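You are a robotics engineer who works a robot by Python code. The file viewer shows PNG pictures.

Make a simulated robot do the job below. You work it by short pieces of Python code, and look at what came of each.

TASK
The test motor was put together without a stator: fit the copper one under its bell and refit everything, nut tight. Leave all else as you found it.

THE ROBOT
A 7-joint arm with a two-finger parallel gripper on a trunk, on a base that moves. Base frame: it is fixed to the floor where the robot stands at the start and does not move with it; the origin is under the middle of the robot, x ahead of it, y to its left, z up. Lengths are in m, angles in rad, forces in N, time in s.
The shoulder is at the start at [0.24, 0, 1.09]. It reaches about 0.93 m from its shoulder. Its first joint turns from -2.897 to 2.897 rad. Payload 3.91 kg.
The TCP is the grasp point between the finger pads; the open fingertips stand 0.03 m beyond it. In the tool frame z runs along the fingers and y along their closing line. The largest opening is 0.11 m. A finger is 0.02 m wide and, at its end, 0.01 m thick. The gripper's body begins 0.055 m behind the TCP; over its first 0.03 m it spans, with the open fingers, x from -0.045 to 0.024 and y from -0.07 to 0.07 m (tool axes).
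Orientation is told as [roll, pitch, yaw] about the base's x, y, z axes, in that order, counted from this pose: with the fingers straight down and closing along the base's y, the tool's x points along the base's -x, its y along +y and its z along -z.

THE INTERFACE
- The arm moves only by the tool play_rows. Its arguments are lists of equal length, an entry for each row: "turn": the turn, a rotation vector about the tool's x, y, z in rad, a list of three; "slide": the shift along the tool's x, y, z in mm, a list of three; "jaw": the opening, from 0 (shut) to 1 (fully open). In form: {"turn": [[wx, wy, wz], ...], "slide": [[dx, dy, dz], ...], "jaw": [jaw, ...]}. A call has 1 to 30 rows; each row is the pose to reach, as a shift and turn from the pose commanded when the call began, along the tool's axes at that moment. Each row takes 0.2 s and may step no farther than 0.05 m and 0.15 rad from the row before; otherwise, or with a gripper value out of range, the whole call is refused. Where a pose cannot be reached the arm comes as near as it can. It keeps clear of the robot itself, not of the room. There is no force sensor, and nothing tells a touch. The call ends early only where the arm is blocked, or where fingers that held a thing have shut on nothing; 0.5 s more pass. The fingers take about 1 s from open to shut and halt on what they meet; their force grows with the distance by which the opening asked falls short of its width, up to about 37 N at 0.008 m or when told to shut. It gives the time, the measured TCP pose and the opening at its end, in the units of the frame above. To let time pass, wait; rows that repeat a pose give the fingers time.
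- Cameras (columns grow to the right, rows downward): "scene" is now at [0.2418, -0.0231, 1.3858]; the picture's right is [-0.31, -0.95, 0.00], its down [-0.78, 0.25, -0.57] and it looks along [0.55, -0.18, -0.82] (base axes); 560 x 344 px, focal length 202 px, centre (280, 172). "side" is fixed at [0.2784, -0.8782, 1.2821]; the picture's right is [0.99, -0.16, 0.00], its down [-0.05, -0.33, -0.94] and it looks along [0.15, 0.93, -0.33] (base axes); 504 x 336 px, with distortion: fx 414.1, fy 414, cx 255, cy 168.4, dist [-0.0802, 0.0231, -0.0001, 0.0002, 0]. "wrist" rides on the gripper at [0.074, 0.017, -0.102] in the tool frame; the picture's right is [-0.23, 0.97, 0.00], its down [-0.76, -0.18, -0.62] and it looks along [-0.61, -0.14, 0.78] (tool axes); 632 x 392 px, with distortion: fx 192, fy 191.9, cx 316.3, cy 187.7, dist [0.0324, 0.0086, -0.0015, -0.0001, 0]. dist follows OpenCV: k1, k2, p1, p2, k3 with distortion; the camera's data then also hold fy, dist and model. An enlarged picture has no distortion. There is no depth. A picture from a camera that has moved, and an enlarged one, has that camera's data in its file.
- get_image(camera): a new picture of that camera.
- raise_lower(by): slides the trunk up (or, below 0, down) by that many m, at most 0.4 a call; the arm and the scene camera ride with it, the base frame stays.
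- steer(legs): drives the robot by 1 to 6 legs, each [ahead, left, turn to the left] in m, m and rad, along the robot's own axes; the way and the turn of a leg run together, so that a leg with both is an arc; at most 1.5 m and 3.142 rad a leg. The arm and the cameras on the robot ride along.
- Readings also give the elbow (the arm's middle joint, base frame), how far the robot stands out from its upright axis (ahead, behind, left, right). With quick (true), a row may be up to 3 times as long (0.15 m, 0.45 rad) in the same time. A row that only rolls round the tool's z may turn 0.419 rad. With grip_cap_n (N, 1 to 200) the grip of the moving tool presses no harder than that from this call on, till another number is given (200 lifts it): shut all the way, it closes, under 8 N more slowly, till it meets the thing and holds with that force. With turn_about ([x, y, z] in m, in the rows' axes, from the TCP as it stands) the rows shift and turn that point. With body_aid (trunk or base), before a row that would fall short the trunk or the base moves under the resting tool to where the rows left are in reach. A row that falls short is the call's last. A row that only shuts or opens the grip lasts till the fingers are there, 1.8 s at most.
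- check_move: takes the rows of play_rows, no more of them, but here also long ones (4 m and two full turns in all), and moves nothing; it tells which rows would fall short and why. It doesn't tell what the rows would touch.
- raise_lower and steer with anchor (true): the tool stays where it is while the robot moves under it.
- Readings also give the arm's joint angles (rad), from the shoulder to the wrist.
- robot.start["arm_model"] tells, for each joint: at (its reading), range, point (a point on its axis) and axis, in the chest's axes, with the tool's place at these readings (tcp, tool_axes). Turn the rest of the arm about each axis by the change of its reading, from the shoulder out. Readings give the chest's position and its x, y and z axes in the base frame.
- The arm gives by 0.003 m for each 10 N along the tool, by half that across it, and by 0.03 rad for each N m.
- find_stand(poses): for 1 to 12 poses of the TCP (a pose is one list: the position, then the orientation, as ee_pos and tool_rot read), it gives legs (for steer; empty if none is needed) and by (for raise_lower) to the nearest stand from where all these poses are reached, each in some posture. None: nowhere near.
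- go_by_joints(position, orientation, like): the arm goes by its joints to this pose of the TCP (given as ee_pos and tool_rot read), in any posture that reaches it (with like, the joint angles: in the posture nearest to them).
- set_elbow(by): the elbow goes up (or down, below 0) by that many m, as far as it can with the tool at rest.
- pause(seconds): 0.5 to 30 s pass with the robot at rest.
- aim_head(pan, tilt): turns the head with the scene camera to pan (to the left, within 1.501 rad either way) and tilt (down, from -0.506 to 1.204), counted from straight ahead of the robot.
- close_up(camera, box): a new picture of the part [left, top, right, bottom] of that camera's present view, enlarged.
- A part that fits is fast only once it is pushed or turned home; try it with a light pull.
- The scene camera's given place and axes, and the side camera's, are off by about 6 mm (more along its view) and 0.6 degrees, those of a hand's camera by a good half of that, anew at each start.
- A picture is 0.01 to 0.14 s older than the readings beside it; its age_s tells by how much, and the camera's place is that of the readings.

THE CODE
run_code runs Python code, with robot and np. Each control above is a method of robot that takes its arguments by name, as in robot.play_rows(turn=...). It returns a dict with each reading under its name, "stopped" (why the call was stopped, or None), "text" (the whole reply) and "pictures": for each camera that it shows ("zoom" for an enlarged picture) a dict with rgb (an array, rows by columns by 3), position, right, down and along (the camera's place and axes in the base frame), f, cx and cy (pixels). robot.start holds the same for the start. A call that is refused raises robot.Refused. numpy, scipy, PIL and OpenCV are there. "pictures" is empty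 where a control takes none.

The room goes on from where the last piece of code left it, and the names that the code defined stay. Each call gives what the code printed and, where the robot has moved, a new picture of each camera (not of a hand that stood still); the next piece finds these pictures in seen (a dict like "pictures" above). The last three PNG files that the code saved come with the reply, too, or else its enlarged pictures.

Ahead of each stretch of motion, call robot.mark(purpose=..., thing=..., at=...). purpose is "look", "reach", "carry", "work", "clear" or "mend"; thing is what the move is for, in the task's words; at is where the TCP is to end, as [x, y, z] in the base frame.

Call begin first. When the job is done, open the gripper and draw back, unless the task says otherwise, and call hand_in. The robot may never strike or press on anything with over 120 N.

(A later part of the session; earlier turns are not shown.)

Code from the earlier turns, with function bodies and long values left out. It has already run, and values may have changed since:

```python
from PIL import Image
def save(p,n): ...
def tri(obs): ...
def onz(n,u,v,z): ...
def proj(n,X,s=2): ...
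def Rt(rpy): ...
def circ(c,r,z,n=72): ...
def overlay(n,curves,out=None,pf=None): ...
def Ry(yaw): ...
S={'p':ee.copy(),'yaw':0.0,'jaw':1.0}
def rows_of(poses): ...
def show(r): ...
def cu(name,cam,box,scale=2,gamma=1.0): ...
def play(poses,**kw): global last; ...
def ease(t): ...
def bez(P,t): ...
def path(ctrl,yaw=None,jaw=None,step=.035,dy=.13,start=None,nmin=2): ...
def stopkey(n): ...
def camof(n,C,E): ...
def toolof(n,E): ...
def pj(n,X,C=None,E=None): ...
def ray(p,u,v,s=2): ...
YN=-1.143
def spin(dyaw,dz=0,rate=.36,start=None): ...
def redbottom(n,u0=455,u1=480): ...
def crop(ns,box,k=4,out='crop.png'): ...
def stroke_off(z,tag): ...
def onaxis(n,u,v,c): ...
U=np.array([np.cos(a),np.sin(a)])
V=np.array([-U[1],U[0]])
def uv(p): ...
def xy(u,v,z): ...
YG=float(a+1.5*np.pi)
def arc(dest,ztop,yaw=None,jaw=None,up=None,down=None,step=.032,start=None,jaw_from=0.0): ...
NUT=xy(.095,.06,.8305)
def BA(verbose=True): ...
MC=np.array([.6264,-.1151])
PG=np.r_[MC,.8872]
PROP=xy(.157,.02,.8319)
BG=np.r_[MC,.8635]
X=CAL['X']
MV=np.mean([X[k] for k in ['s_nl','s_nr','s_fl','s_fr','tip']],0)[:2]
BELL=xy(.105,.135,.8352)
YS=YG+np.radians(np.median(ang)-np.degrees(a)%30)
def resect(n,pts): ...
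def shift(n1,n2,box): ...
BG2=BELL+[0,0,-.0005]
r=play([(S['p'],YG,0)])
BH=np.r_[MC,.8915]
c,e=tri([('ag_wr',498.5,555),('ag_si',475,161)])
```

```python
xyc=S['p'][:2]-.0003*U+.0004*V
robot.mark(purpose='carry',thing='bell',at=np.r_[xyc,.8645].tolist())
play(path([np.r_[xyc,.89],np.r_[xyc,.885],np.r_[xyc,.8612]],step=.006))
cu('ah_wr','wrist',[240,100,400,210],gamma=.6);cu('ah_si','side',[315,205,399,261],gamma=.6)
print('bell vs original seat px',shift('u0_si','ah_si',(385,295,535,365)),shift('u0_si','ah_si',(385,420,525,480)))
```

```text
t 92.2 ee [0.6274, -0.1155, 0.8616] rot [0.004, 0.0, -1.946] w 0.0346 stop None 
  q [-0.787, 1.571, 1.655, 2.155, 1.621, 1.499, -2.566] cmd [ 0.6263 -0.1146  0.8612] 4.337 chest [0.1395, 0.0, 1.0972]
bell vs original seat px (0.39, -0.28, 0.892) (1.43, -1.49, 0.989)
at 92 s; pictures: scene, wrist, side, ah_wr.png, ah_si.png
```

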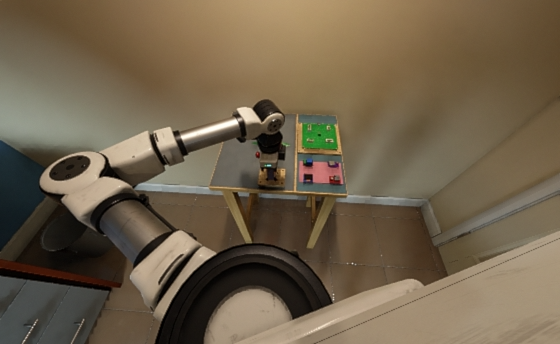

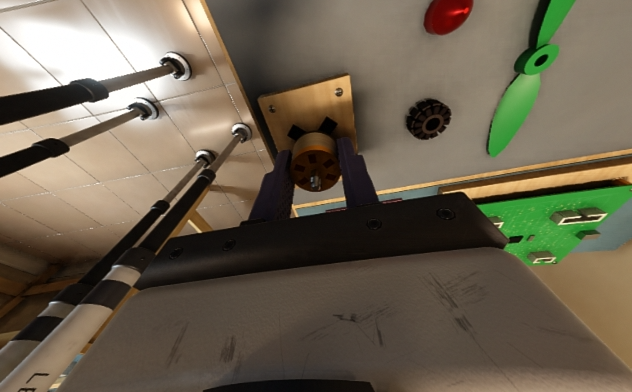

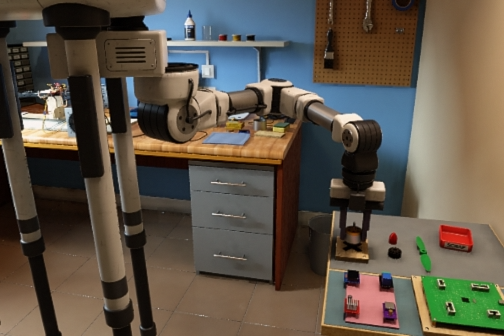

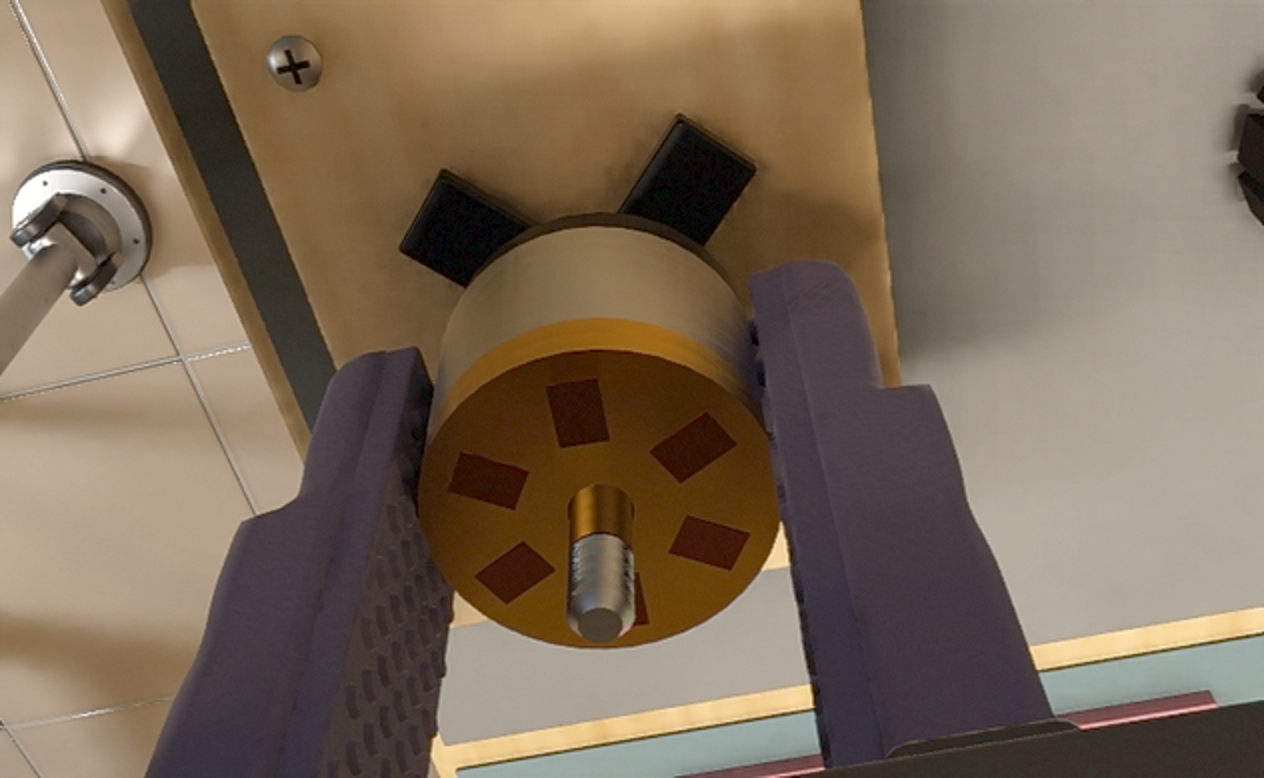

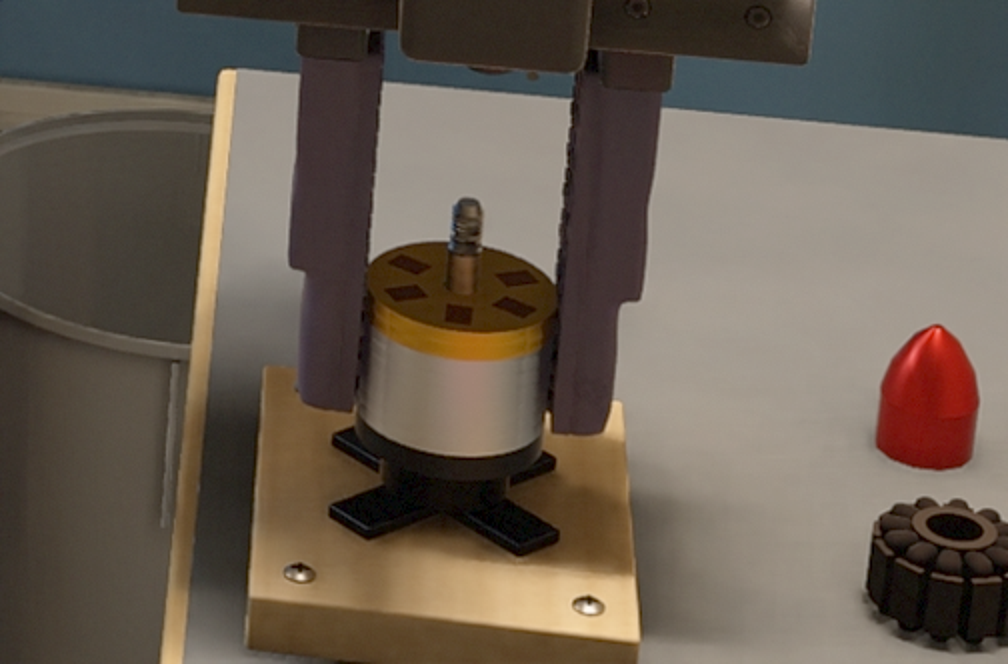

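```python
print('prop at release',shift('t_wr','u0_wr',(550,360,650,470)))
e=S['p']+[0,0,.0008]
robot.mark(purpose='clear',thing='bell',at=e.tolist())
play([(S['p'],YG,.46)])
PG2=PROP+[-.0005,0,0]
robot.mark(purpose='reach',thing='propeller',at=PG2.tolist())
play(arc(PG2,.94,up=.908,down=.855,jaw=.28,step=.03))
cu('ai_wr','wrist',[240,100,400,210],gamma=.6);cu('ai_si','side',[315,205,399,261],gamma=.6)
print('bell vs original seat px',shift('u0_si','ai_si',(385,295,535,365)),shift('u0_si','ai_si',(385,420,525,480)))
print('prop in hand',shift('t_wr','ai_wr',(550,360,650,470)))
```

```text
prop at release (0.78, -3.97, 0.794)
t 92.8 ee [0.6264, -0.1154, 0.8619] rot [-0.003, 0.0, -1.947] w 0.0505 stop None 
  q [-0.785, 1.569, 1.658, 2.152, 1.618, 1.499, -2.564] cmd [ 0.6263 -0.1146  0.8612] 4.337 chest [0.1396, -0.0001, 1.0971]
t 96.1 ee [0.7809, -0.1534, 0.8325] rot [-0.005, -0.003, -1.945] w 0.0328 stop None 
  q [-0.496, 1.503, 1.669, 1.539, 1.632, 1.471, -2.246] cmd [ 0.7798 -0.1539  0.8319] 4.337 chest [0.1392, 0.0002, 1.1031]
bell vs original seat px (-0.23, 0.05, 0.983) (0.73, 0.08, 0.998)
prop in hand (-0.65, 6.49, 0.823)
at 96 s; pictures: scene, wrist, side, ai_wr.png, ai_si.png
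```

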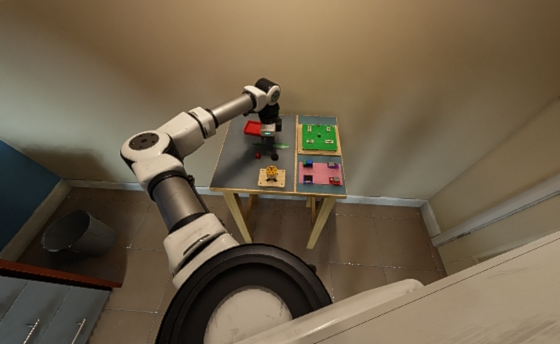

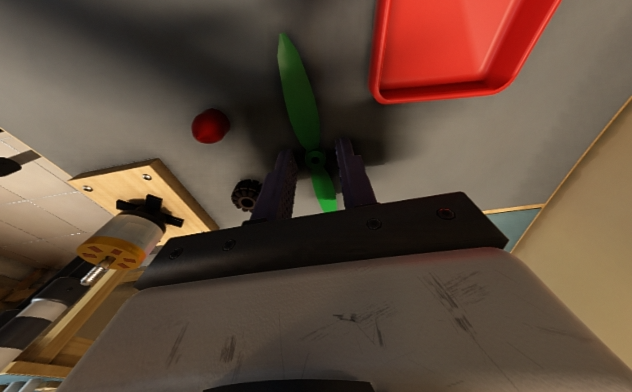

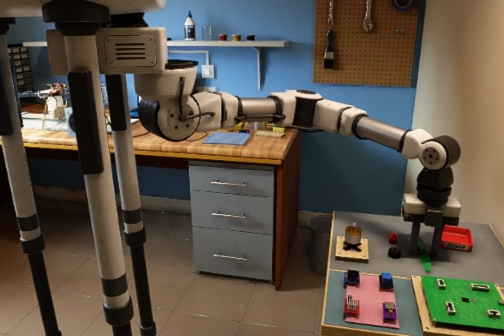

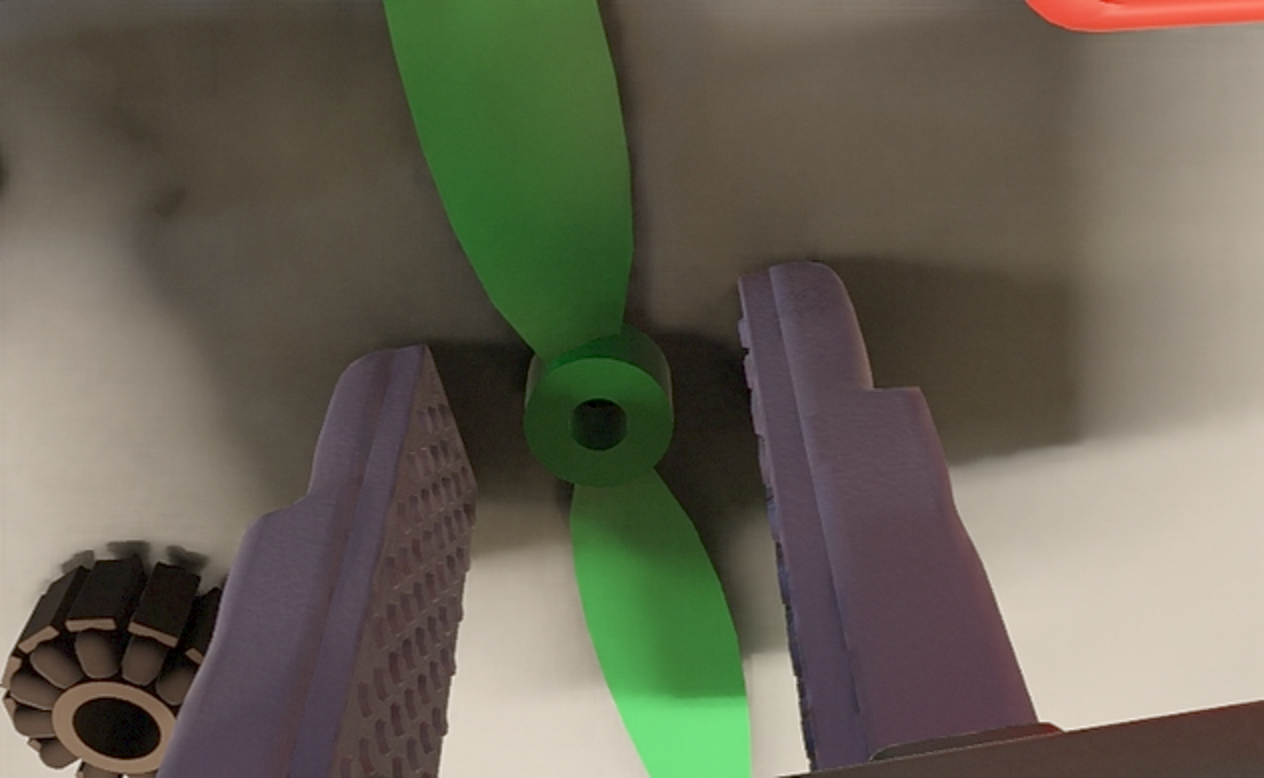

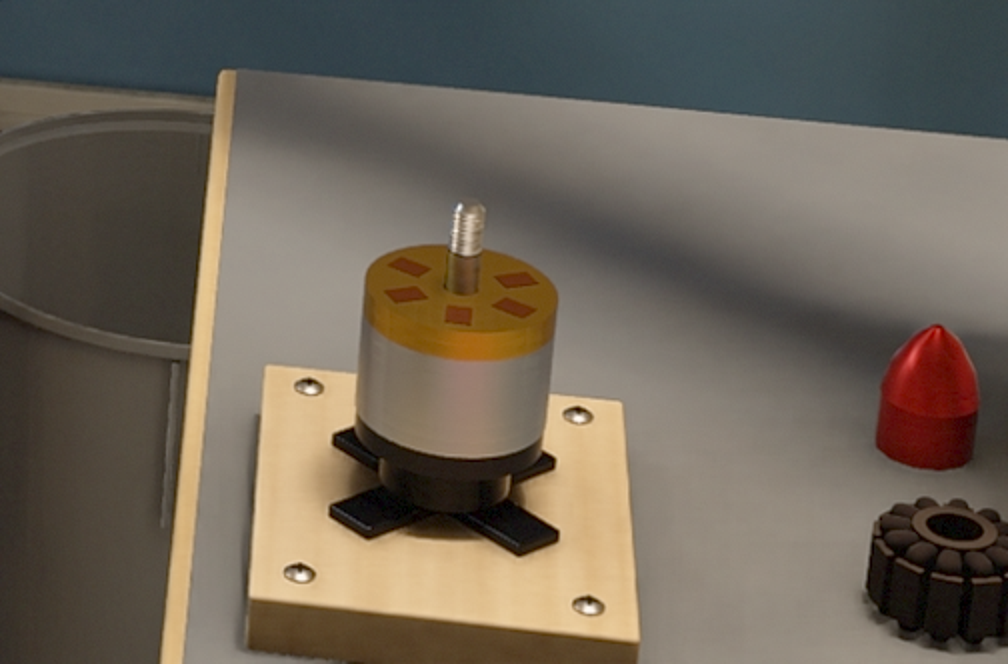

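```python
robot.mark(purpose='reach',thing='propeller',at=PG2.tolist())
r=play([(S['p'],YG,0)])
assert .012<r['width']<.018
PH=np.r_[MC+.0007*V,.9088]
robot.mark(purpose='carry',thing='propeller',at=PG.tolist())
play(arc(PH,.937,up=.865,down=.911,step=.028))
cu('aj_wr','wrist',[240,70,440,210],gamma=.5);cu('aj_si','side',[315,205,399,261],gamma=.45);cu('aj_sc','scene',[225,138,315,193],gamma=.6);
```

```text
t 96.9 ee [0.7797, -0.1537, 0.8322] rot [-0.005, -0.003, -1.945] w 0.0146 stop None 
  q [-0.496, 1.503, 1.67, 1.541, 1.634, 1.471, -2.248] cmd [ 0.7798 -0.1539  0.8319] 4.337 chest [0.1392, 0.0002, 1.1031]
t 100.0 ee [0.627, -0.1129, 0.9088] rot [-0.005, -0.001, -1.945] w 0.0146 stop None 
  q [-0.789, 1.613, 1.56, 2.152, 1.525, 1.557, -2.557] cmd [ 0.6267 -0.1144  0.9088] 4.337 chest [0.1404, -0.0005, 1.1023]
at 100 s; pictures: scene, wrist, side, aj_wr.png, aj_si.png, aj_sc.png
```

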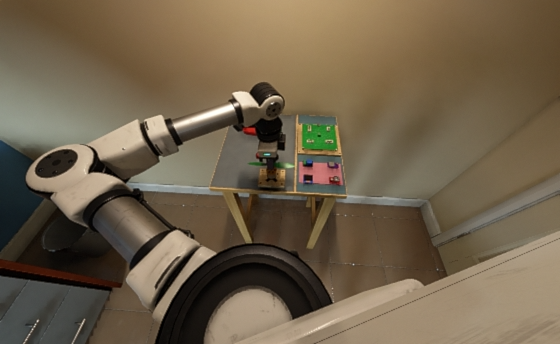

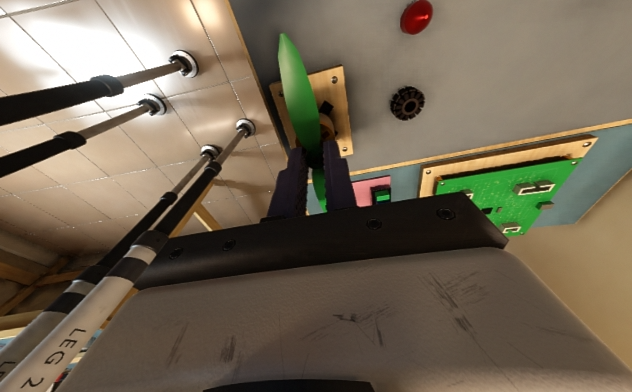

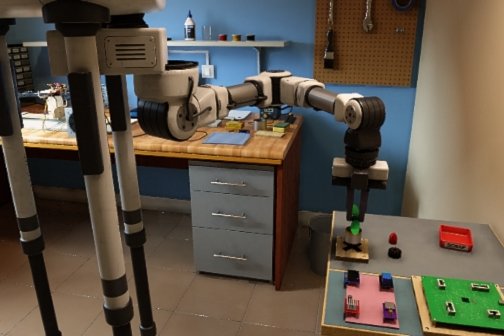

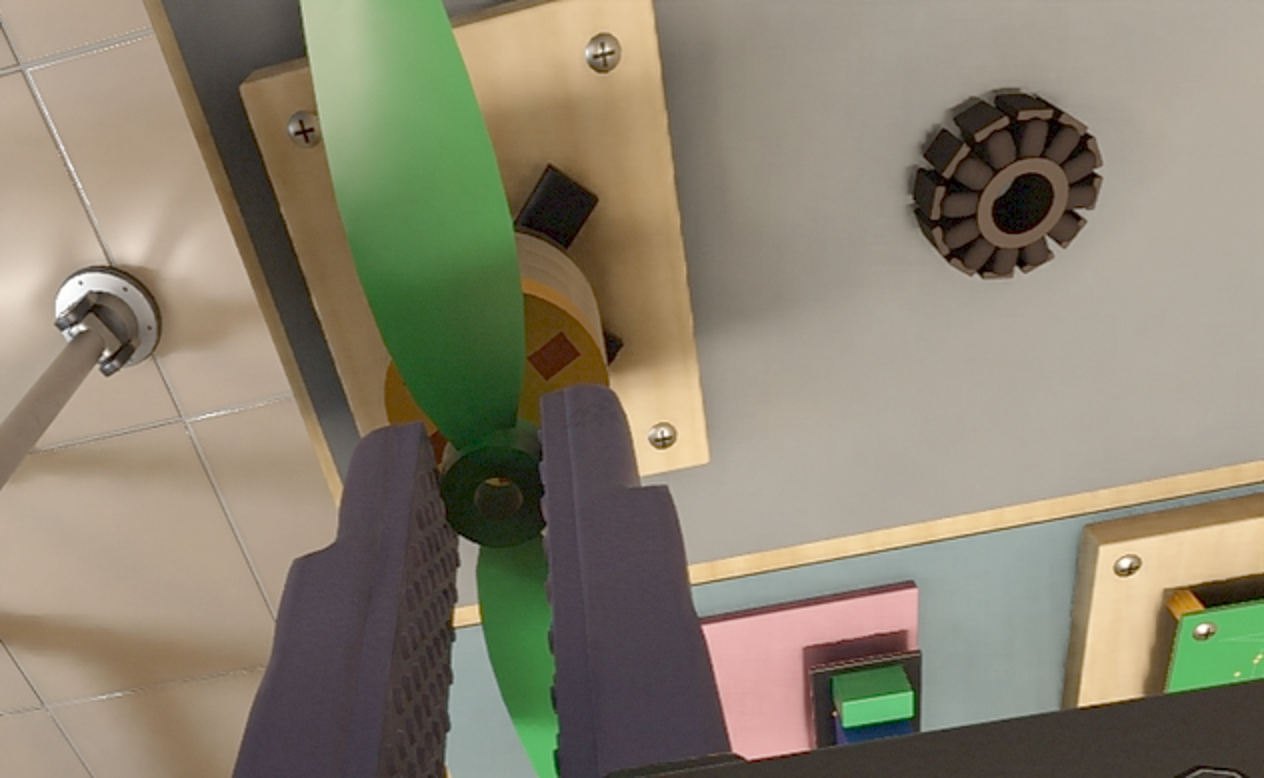

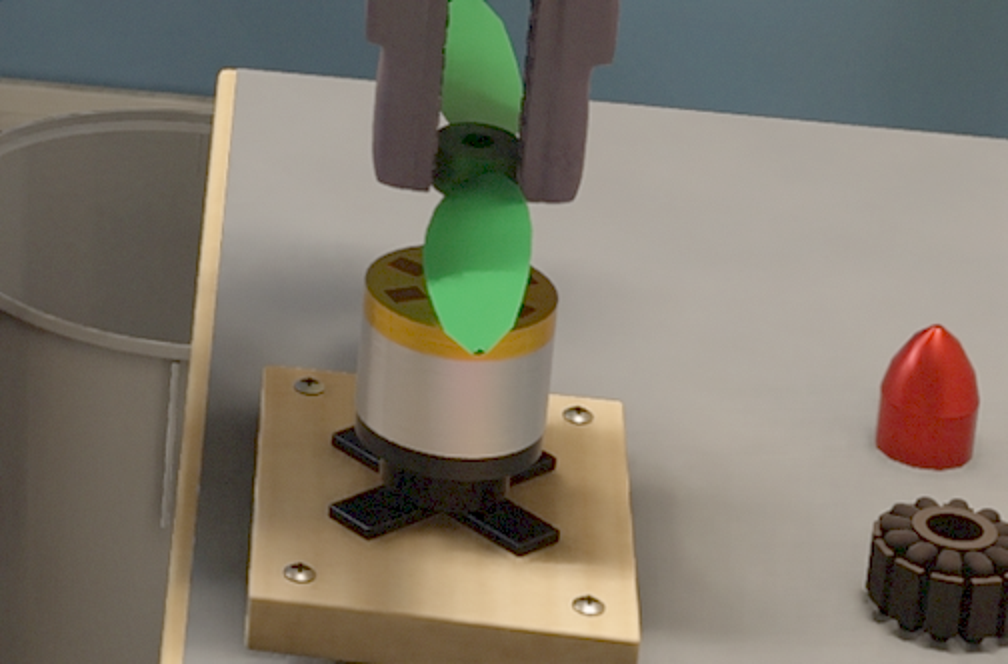

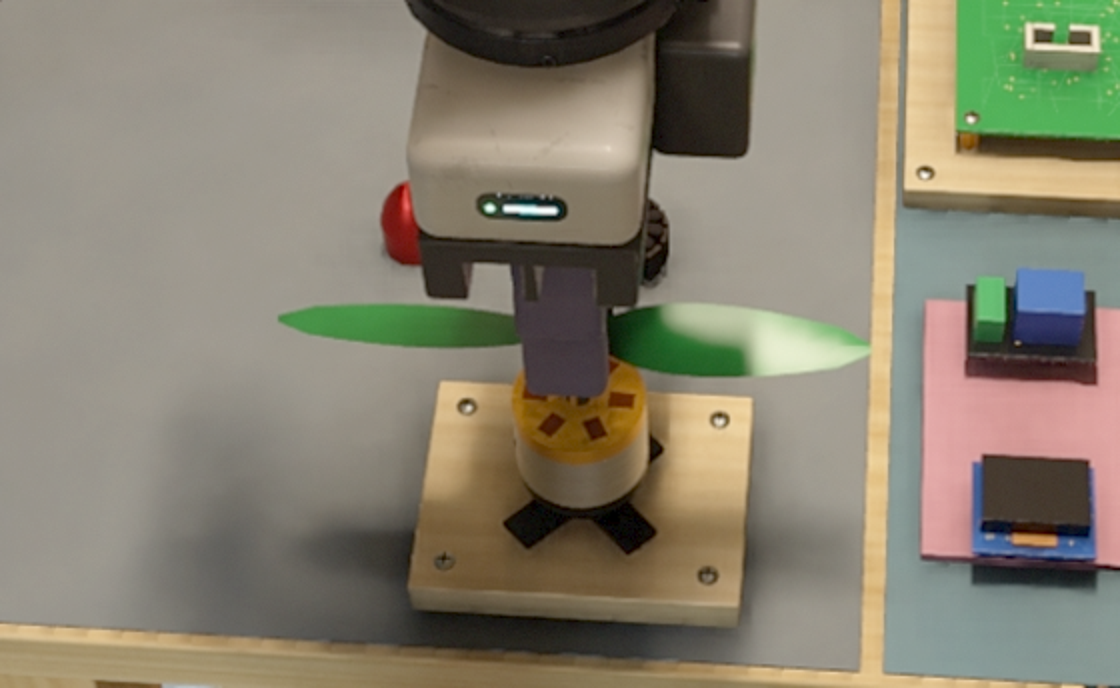

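```python
resect('aj_wr',[('s_nl',304,130),('s_fl',603,54),('s_fr',664,438),('c_nl',239,86),('blk',1023,203)])
c,e=tri([('aj_wr',498.5,498),('aj_si',478.5,141)]);print(c,e,'off u,v mm',1000*(c[:2]-MV)@U,1000*(c[:2]-MV)@V)
t1=onz('aj_sc',278,319,c[2]-.0045);t2=onz('aj_sc',872,349,c[2]-.0045);print(1000*((t1+t2)[:2]/2-MV)@V,1000*((onz('aj_sc',444,560,.8138)+onz('aj_sc',720,418,.8138))[:2]/2-MV)@V)
```

```text
resect [-0.77  0.13  0.23  0.18  0.56 -0.93] [-0.6  0.7  1.6 -1.   0.2  0.4 -0.3 -0.4 -1.2  0.6 -1.1  0.2  0.2  0.1
  0.4 -0.6]
[ 0.6267 -0.1148  0.8868] [np.float64(0.1), np.float64(0.1)] off u,v mm 0.6146852561437438 0.26373124155758915
0.35773697182894776 -0.06476101357936613
at 100 s; pictures: none, as the robot has not moved
```

```python
xyc=S['p'][:2]-.0007*U-.0003*V
robot.mark(purpose='carry',thing='propeller',at=np.r_[xyc,.8875].tolist())
play(path([np.r_[xyc,.9075],np.r_[xyc,.904],np.r_[xyc,.8858]],step=.005))
cu('ak_wr','wrist',[240,100,400,210],gamma=.6);cu('ak_si','side',[330,205,414,261],gamma=.6)
print('prop vs original px',shift('t0_si','ak_si',(240,270,335,470)))
```

```text
t 101.9 ee [0.6266, -0.1148, 0.887] rot [0.002, -0.001, -1.945] w 0.0146 stop None 
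  q [-0.791, 1.588, 1.607, 2.157, 1.576, 1.527, -2.564] cmd [ 0.6259 -0.1145  0.8858] 4.337 chest [0.1401, -0.0005, 1.1023]
prop vs original px (-0.89, 0.15, 0.996)
at 102 s; pictures: scene, wrist, side, ak_wr.png, ak_si.png
```

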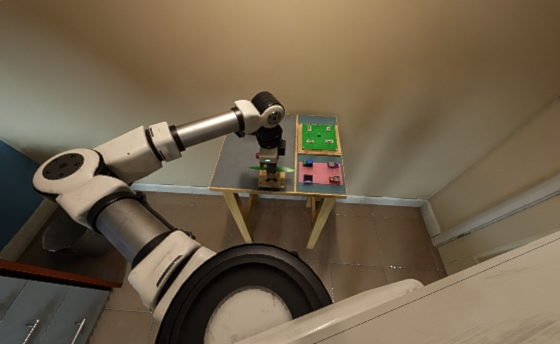

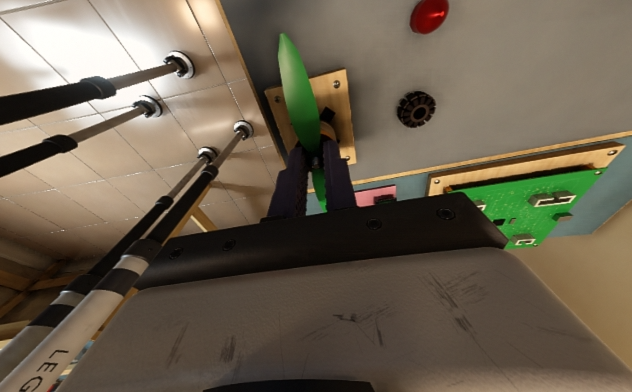

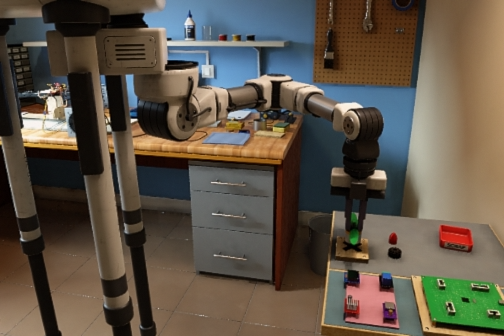

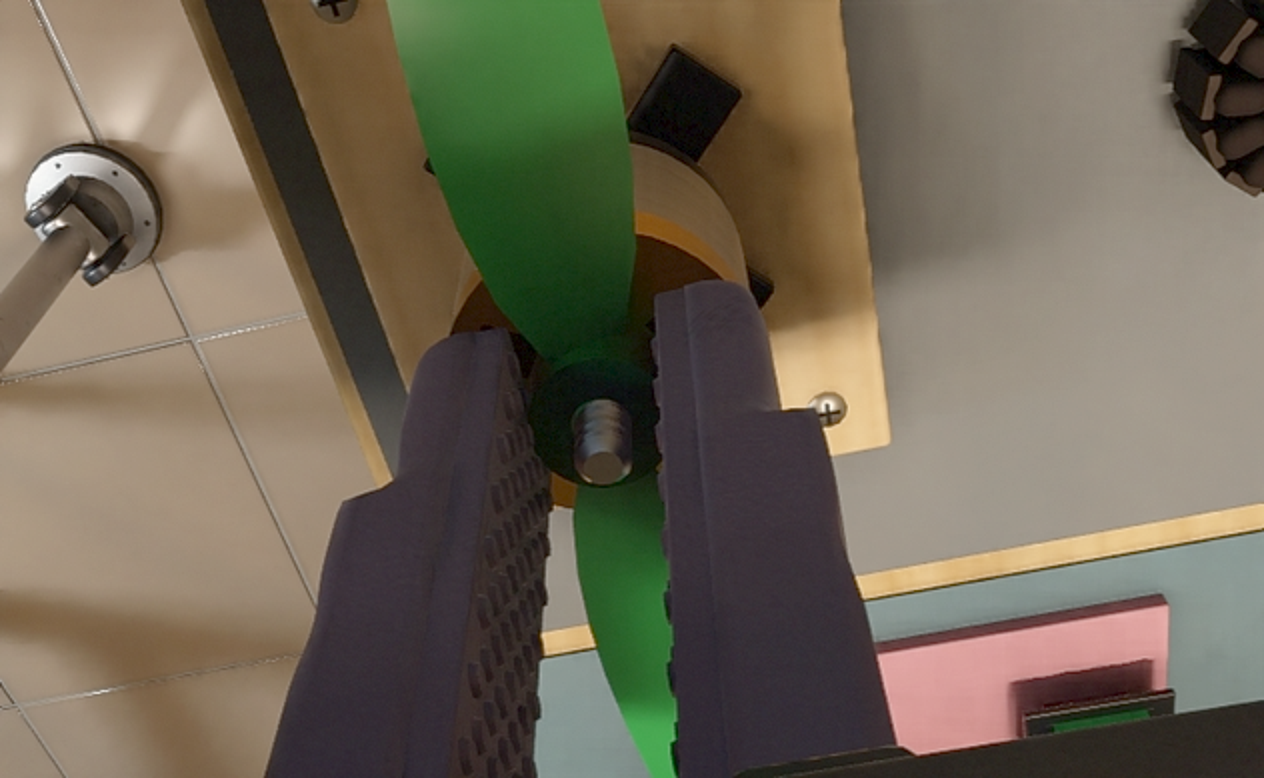

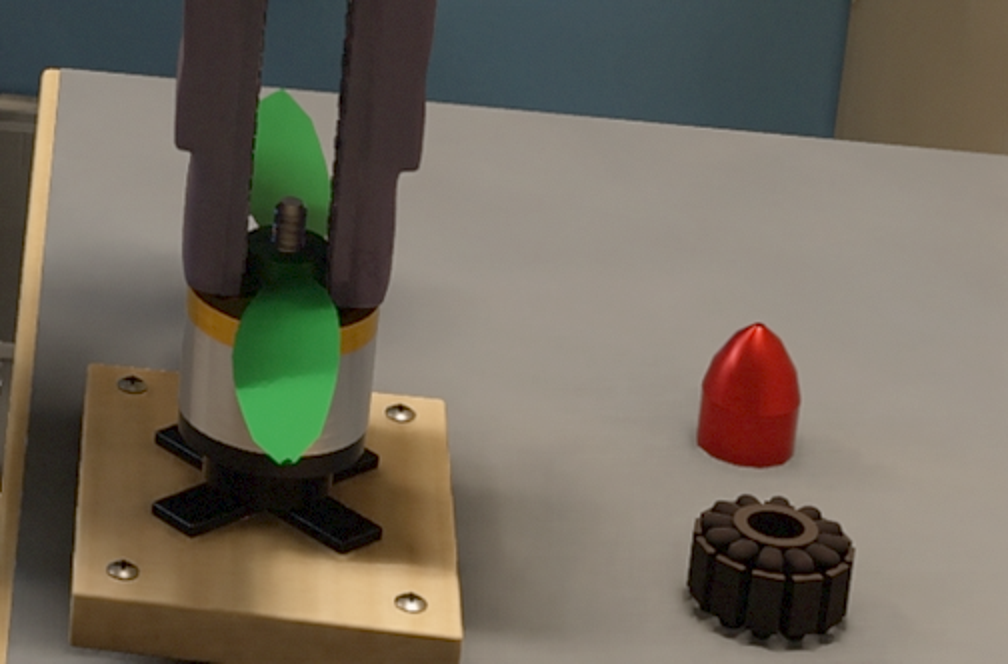

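```python
robot.mark(purpose='clear',thing='propeller',at=S['p'].tolist())
play([(S['p'],YG,.3)])
NG=NUT+[0,0,.0013]
robot.mark(purpose='reach',thing='nut',at=NG.tolist())
play(arc(NG,.938,up=.909,down=.866,step=.028))
cu('al_wr','wrist',[240,100,400,210],gamma=.6);cu('al_si','side',[330,205,414,261],gamma=.6)
print('prop vs original px',shift('r_si','al_si',(240,230,335,470)),'nut',shift('s0_wr','al_wr',(505,295,695,545)))
```

```text
t 102.7 ee [0.6255, -0.1151, 0.8852] rot [0.003, -0.001, -1.945] w 0.0327 stop None 
  q [-0.792, 1.588, 1.611, 2.161, 1.581, 1.525, -2.566] cmd [ 0.6259 -0.1145  0.8858] 4.337 chest [0.1403, -0.0005, 1.1022]
t 105.4 ee [0.7369, -0.0938, 0.8312] rot [0.002, -0.001, -1.945] w 0.0328 stop None 
  q [-0.703, 1.506, 1.689, 1.775, 1.658, 1.464, -2.276] cmd [ 0.7373 -0.0939  0.8318] 4.337 chest [0.1401, 0.0001, 1.1033]
prop vs original px (-0.73, 0.09, 0.992) nut (-2.12, -1.48, 0.986)
at 105 s; pictures: scene, wrist, side, al_wr.png, al_si.png
```

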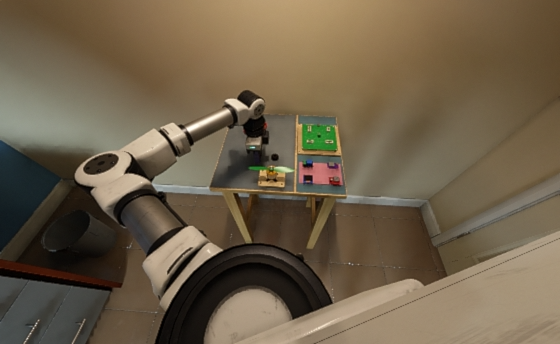

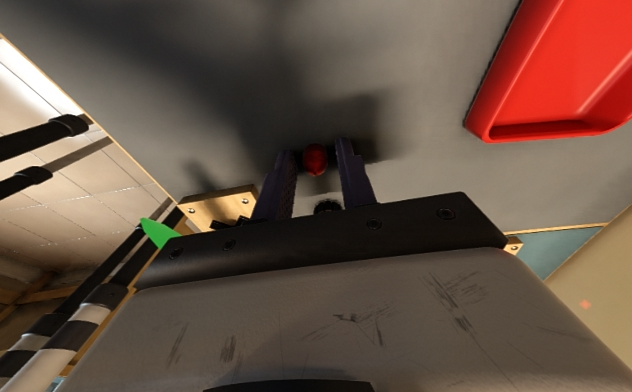

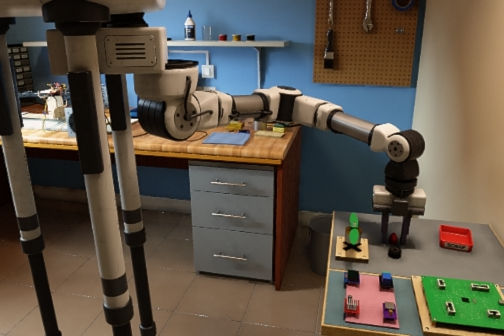

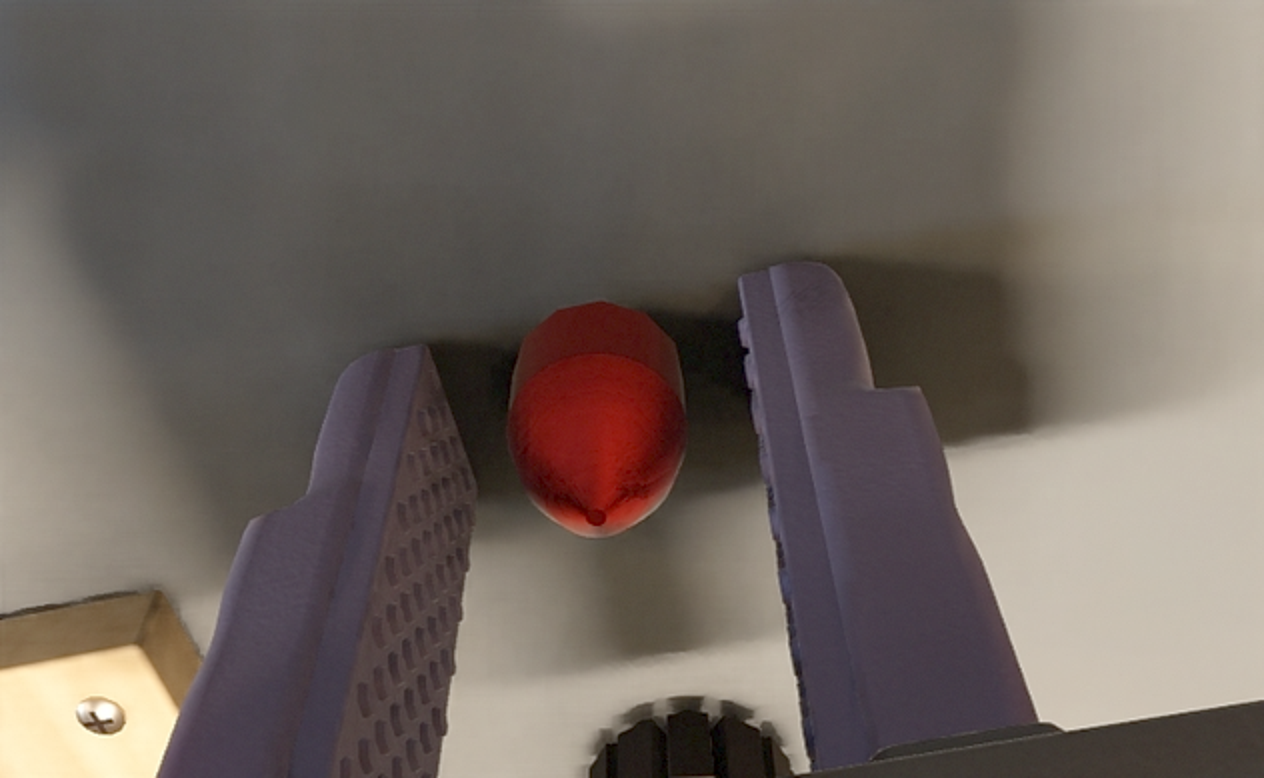

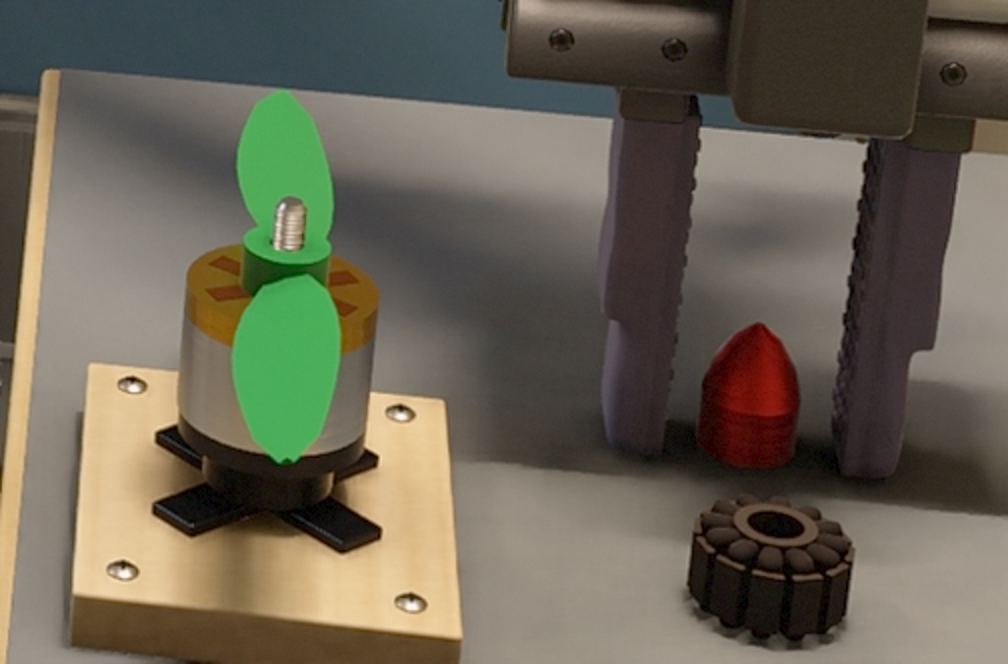

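```python
robot.mark(purpose='reach',thing='nut',at=NG.tolist())
r=play([(S['p'],YG,0)])
assert .015<r['width']<.021
NH=np.r_[MC,.9085]
robot.mark(purpose='carry',thing='nut',at=np.r_[MC,.9].tolist())
play(arc(NH,.937,up=.862,down=.9105,yaw=4.6,step=.028))
cu('am_wr','wrist',[240,70,440,210],gamma=.5);cu('am_si','side',[315,200,399,256],gamma=.6)
```

```text
t 106.4 ee [0.737, -0.0938, 0.8312] rot [0.002, -0.001, -1.945] w 0.0172 stop None 
  q [-0.703, 1.506, 1.689, 1.775, 1.658, 1.464, -2.276] cmd [ 0.7373 -0.0939  0.8318] 4.337 chest [0.1401, 0.0001, 1.1033]
t 109.0 ee [0.6256, -0.1152, 0.9099] rot [-0.001, 0.001, -1.683] w 0.0172 stop None 
  q [-0.789, 1.618, 1.559, 2.155, 1.522, 1.557, -2.826] cmd [ 0.6264 -0.1151  0.9085] 4.6 chest [0.1403, 0.0005, 1.1009]
at 109 s; pictures: scene, wrist, side, am_wr.png, am_si.png
```

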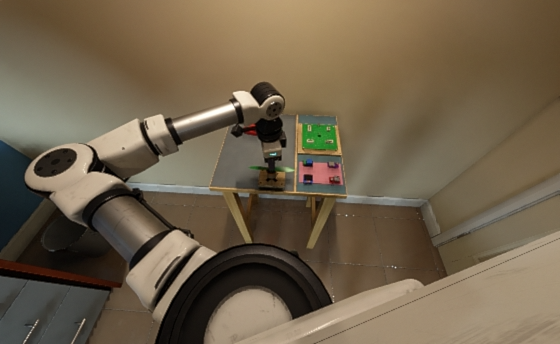

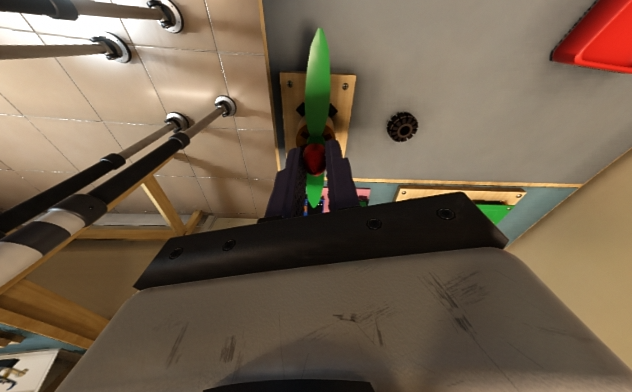

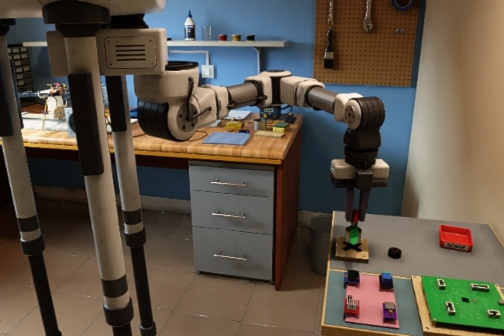

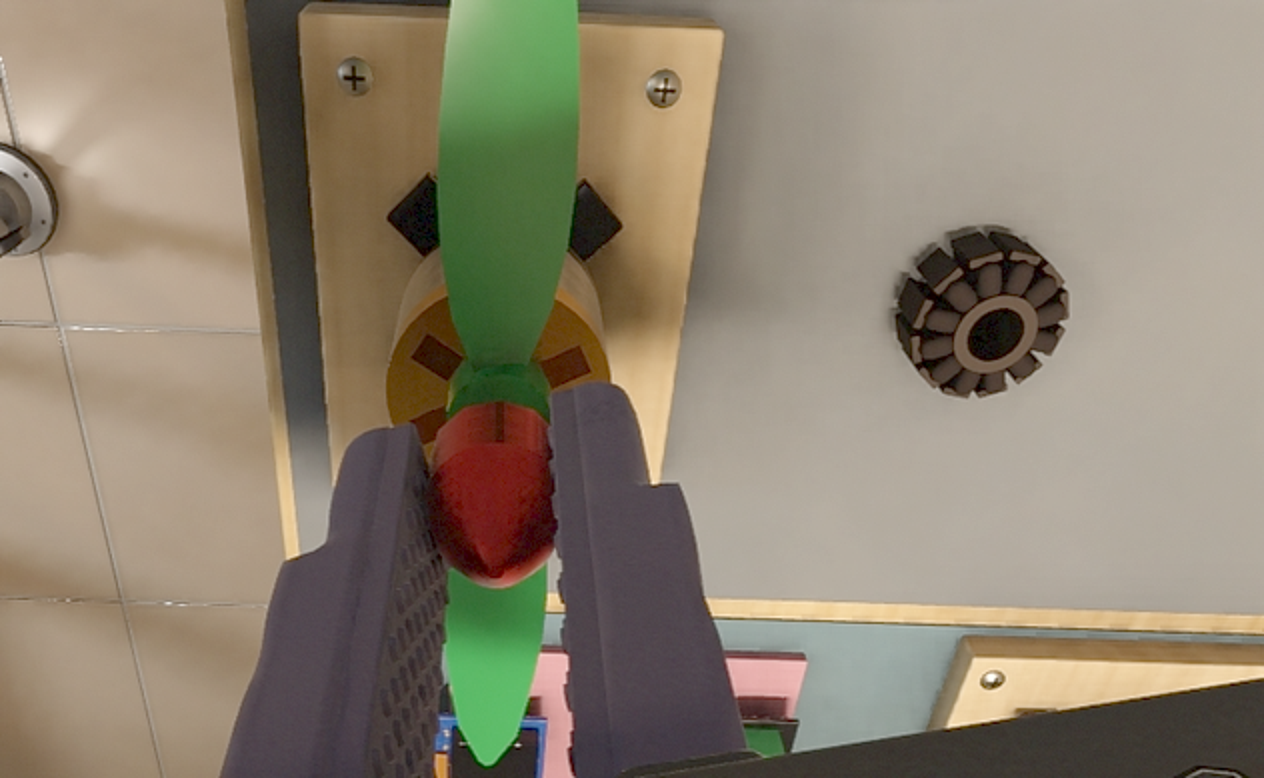

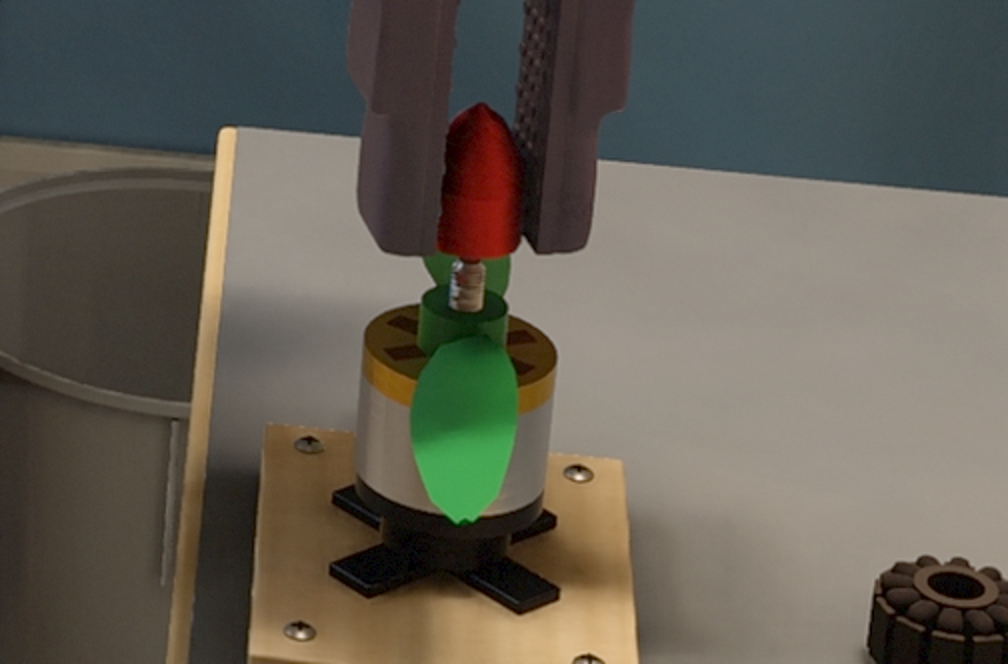

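```python
resect('am_wr',[('s_nl',353,78),('s_fl',665,90),('c_fl',724,30),('c_nl',299,13),('blk',996,334)])
c,e=tri([('am_wr',496,572),('am_si',482.5,103.5)]);print(c,e,'off u,v mm',1000*(c[:2]-MV)@U,1000*(c[:2]-MV)@V,'above home',c[2]-X['tip'][2])
print(pj('am_si',X['tip']))
```

```text
resect [-0.76  0.35 -0.02  0.31  0.48 -0.14] [ 0.2  0.1  0.8 -0.6  0.1  0.  -0.7  0.3 -0.7  0.3 -1.1  0.5 -0.   0.2
  0.3 -0.1]
[ 0.626  -0.1141  0.9061] [np.float64(0.2), np.float64(0.2)] off u,v mm -0.2811189207419907 0.6278179569112972 above home 0.013290499492880525
[476.9865 170.0528]
at 109 s; pictures: none, as the robot has not moved
```

```python
xyN=S['p'][:2]+.0002*U-.0005*V
robot.mark(purpose='carry',thing='nut',at=np.r_[xyN,.8995].tolist())
play(path([np.r_[xyN,.9075],np.r_[xyN,.905],np.r_[xyN,.8978]],step=.004))
cu('an_wr','wrist',[240,100,400,210],gamma=.6);cu('an_si','side',[315,200,399,256],gamma=.6)
def tipv(n):
    a=np.array(Image.open(n+'.png')).astype(float)[90:200,470:490]
    d=(a[...,0]-a[...,1]).max(1);i=np.argmax(d>35)
    return 90+i-(d[i]-35)/(d[i]-d[i-1])
print([(n,round(tipv(n),1)) for n in ['j_si','k_si','m_si','n_si','p_si','q_si','am_si','an_si']])
```

```text
t 110.1 ee [0.6257, -0.1157, 0.9002] rot [-0.001, 0.001, -1.683] w 0.0172 stop None 
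  q [-0.785, 1.607, 1.58, 2.154, 1.543, 1.543, -2.826] cmd [ 0.6264 -0.1156  0.8978] 4.6 chest [0.14, 0.0005, 1.1011]
[('j_si', np.float64(170.0)), ('k_si', np.float64(165.5)), ('m_si', np.float64(161.3)), ('n_si', np.float64(156.1)), ('p_si', np.float64(151.4)), ('q_si', np.float64(129.2)), ('am_si', np.float64(103.8)), ('an_si', np.float64(149.6))]
at 110 s; pictures: scene, wrist, side, an_wr.png, an_si.png
```

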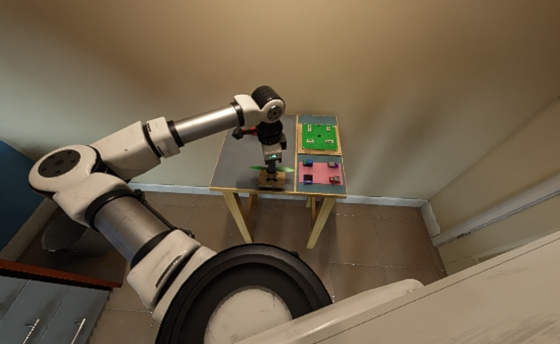

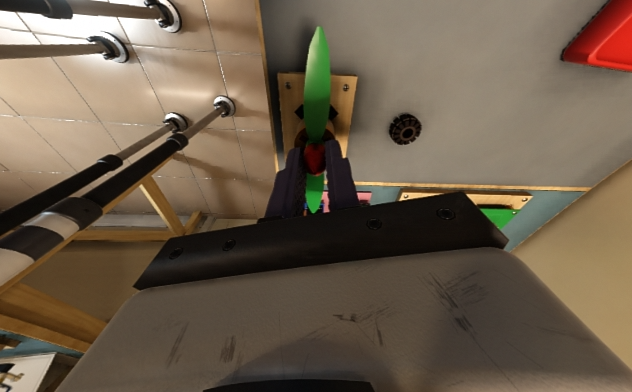

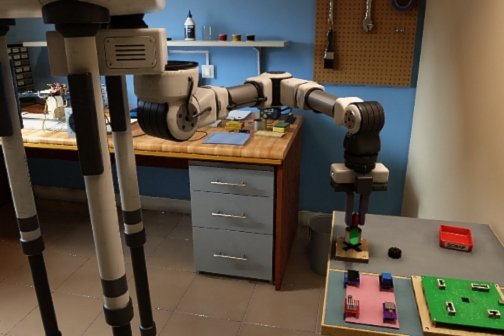

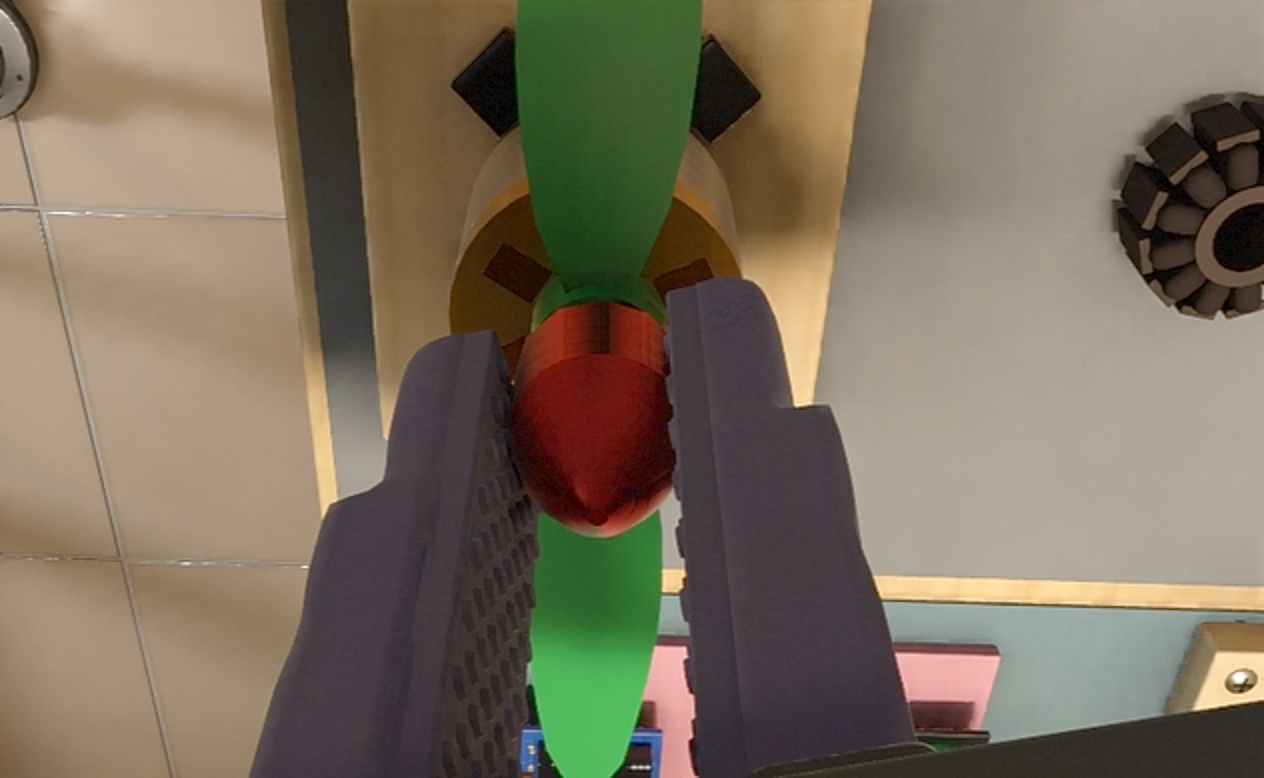

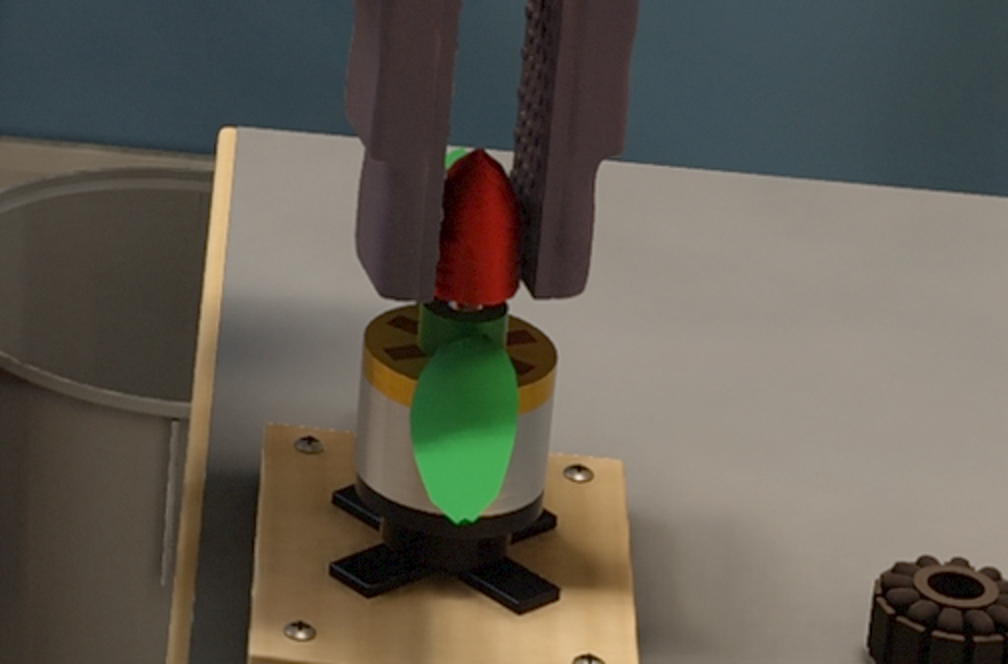

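```python
robot.mark(purpose='work',thing='nut',at=np.r_[xyN,.8985].tolist())
play(spin(YN-S['yaw'],dz=-.0009))
cu('ao_wr','wrist',[240,100,400,210],gamma=.6);cu('ao_si','side',[315,200,399,256],gamma=.6)
for n in ['an_si','ao_si','n_si']: print(n,redbottom(n,480,500)[295:325].round())
```

```text
t 114.1 ee [0.6265, -0.1161, 0.899] rot [0.004, -0.002, -1.136] w 0.0173 stop None 
  q [-0.787, 1.59, 1.581, 2.157, 1.564, 1.552, 2.908] cmd [ 0.6264 -0.1156  0.8969] -1.143 chest [0.1404, 0.0006, 1.1036]
an_si [102. 102. 102. 103. 101.  97.  90.  82.  73.  66.  55.  43.  30.  19.
  11.   7.   4.   3.   2.   1.   0.  -1.  -3.  -6. -10. -14. -17. -18.
 -20. -22.]
ao_si [ 95.  96.  97.  98.  98.  98.  99.  98.  97.  94.  88.  80.  72.  64.
  56.  48.  36.  20.   9.   2.  -2.  -6.  -8.  -9. -10. -13. -15. -17.
 -19. -21.]
n_si [109. 110. 110. 110. 109. 108. 108. 108. 108. 108. 107. 104.  98.  89.
  81.  73.  63.  52.  39.  22.  11.   3.  -2.  -6. -10. -13. -16. -17.
 -18. -19.]
at 114 s; pictures: scene, wrist, side, ao_wr.png, ao_si.png
```

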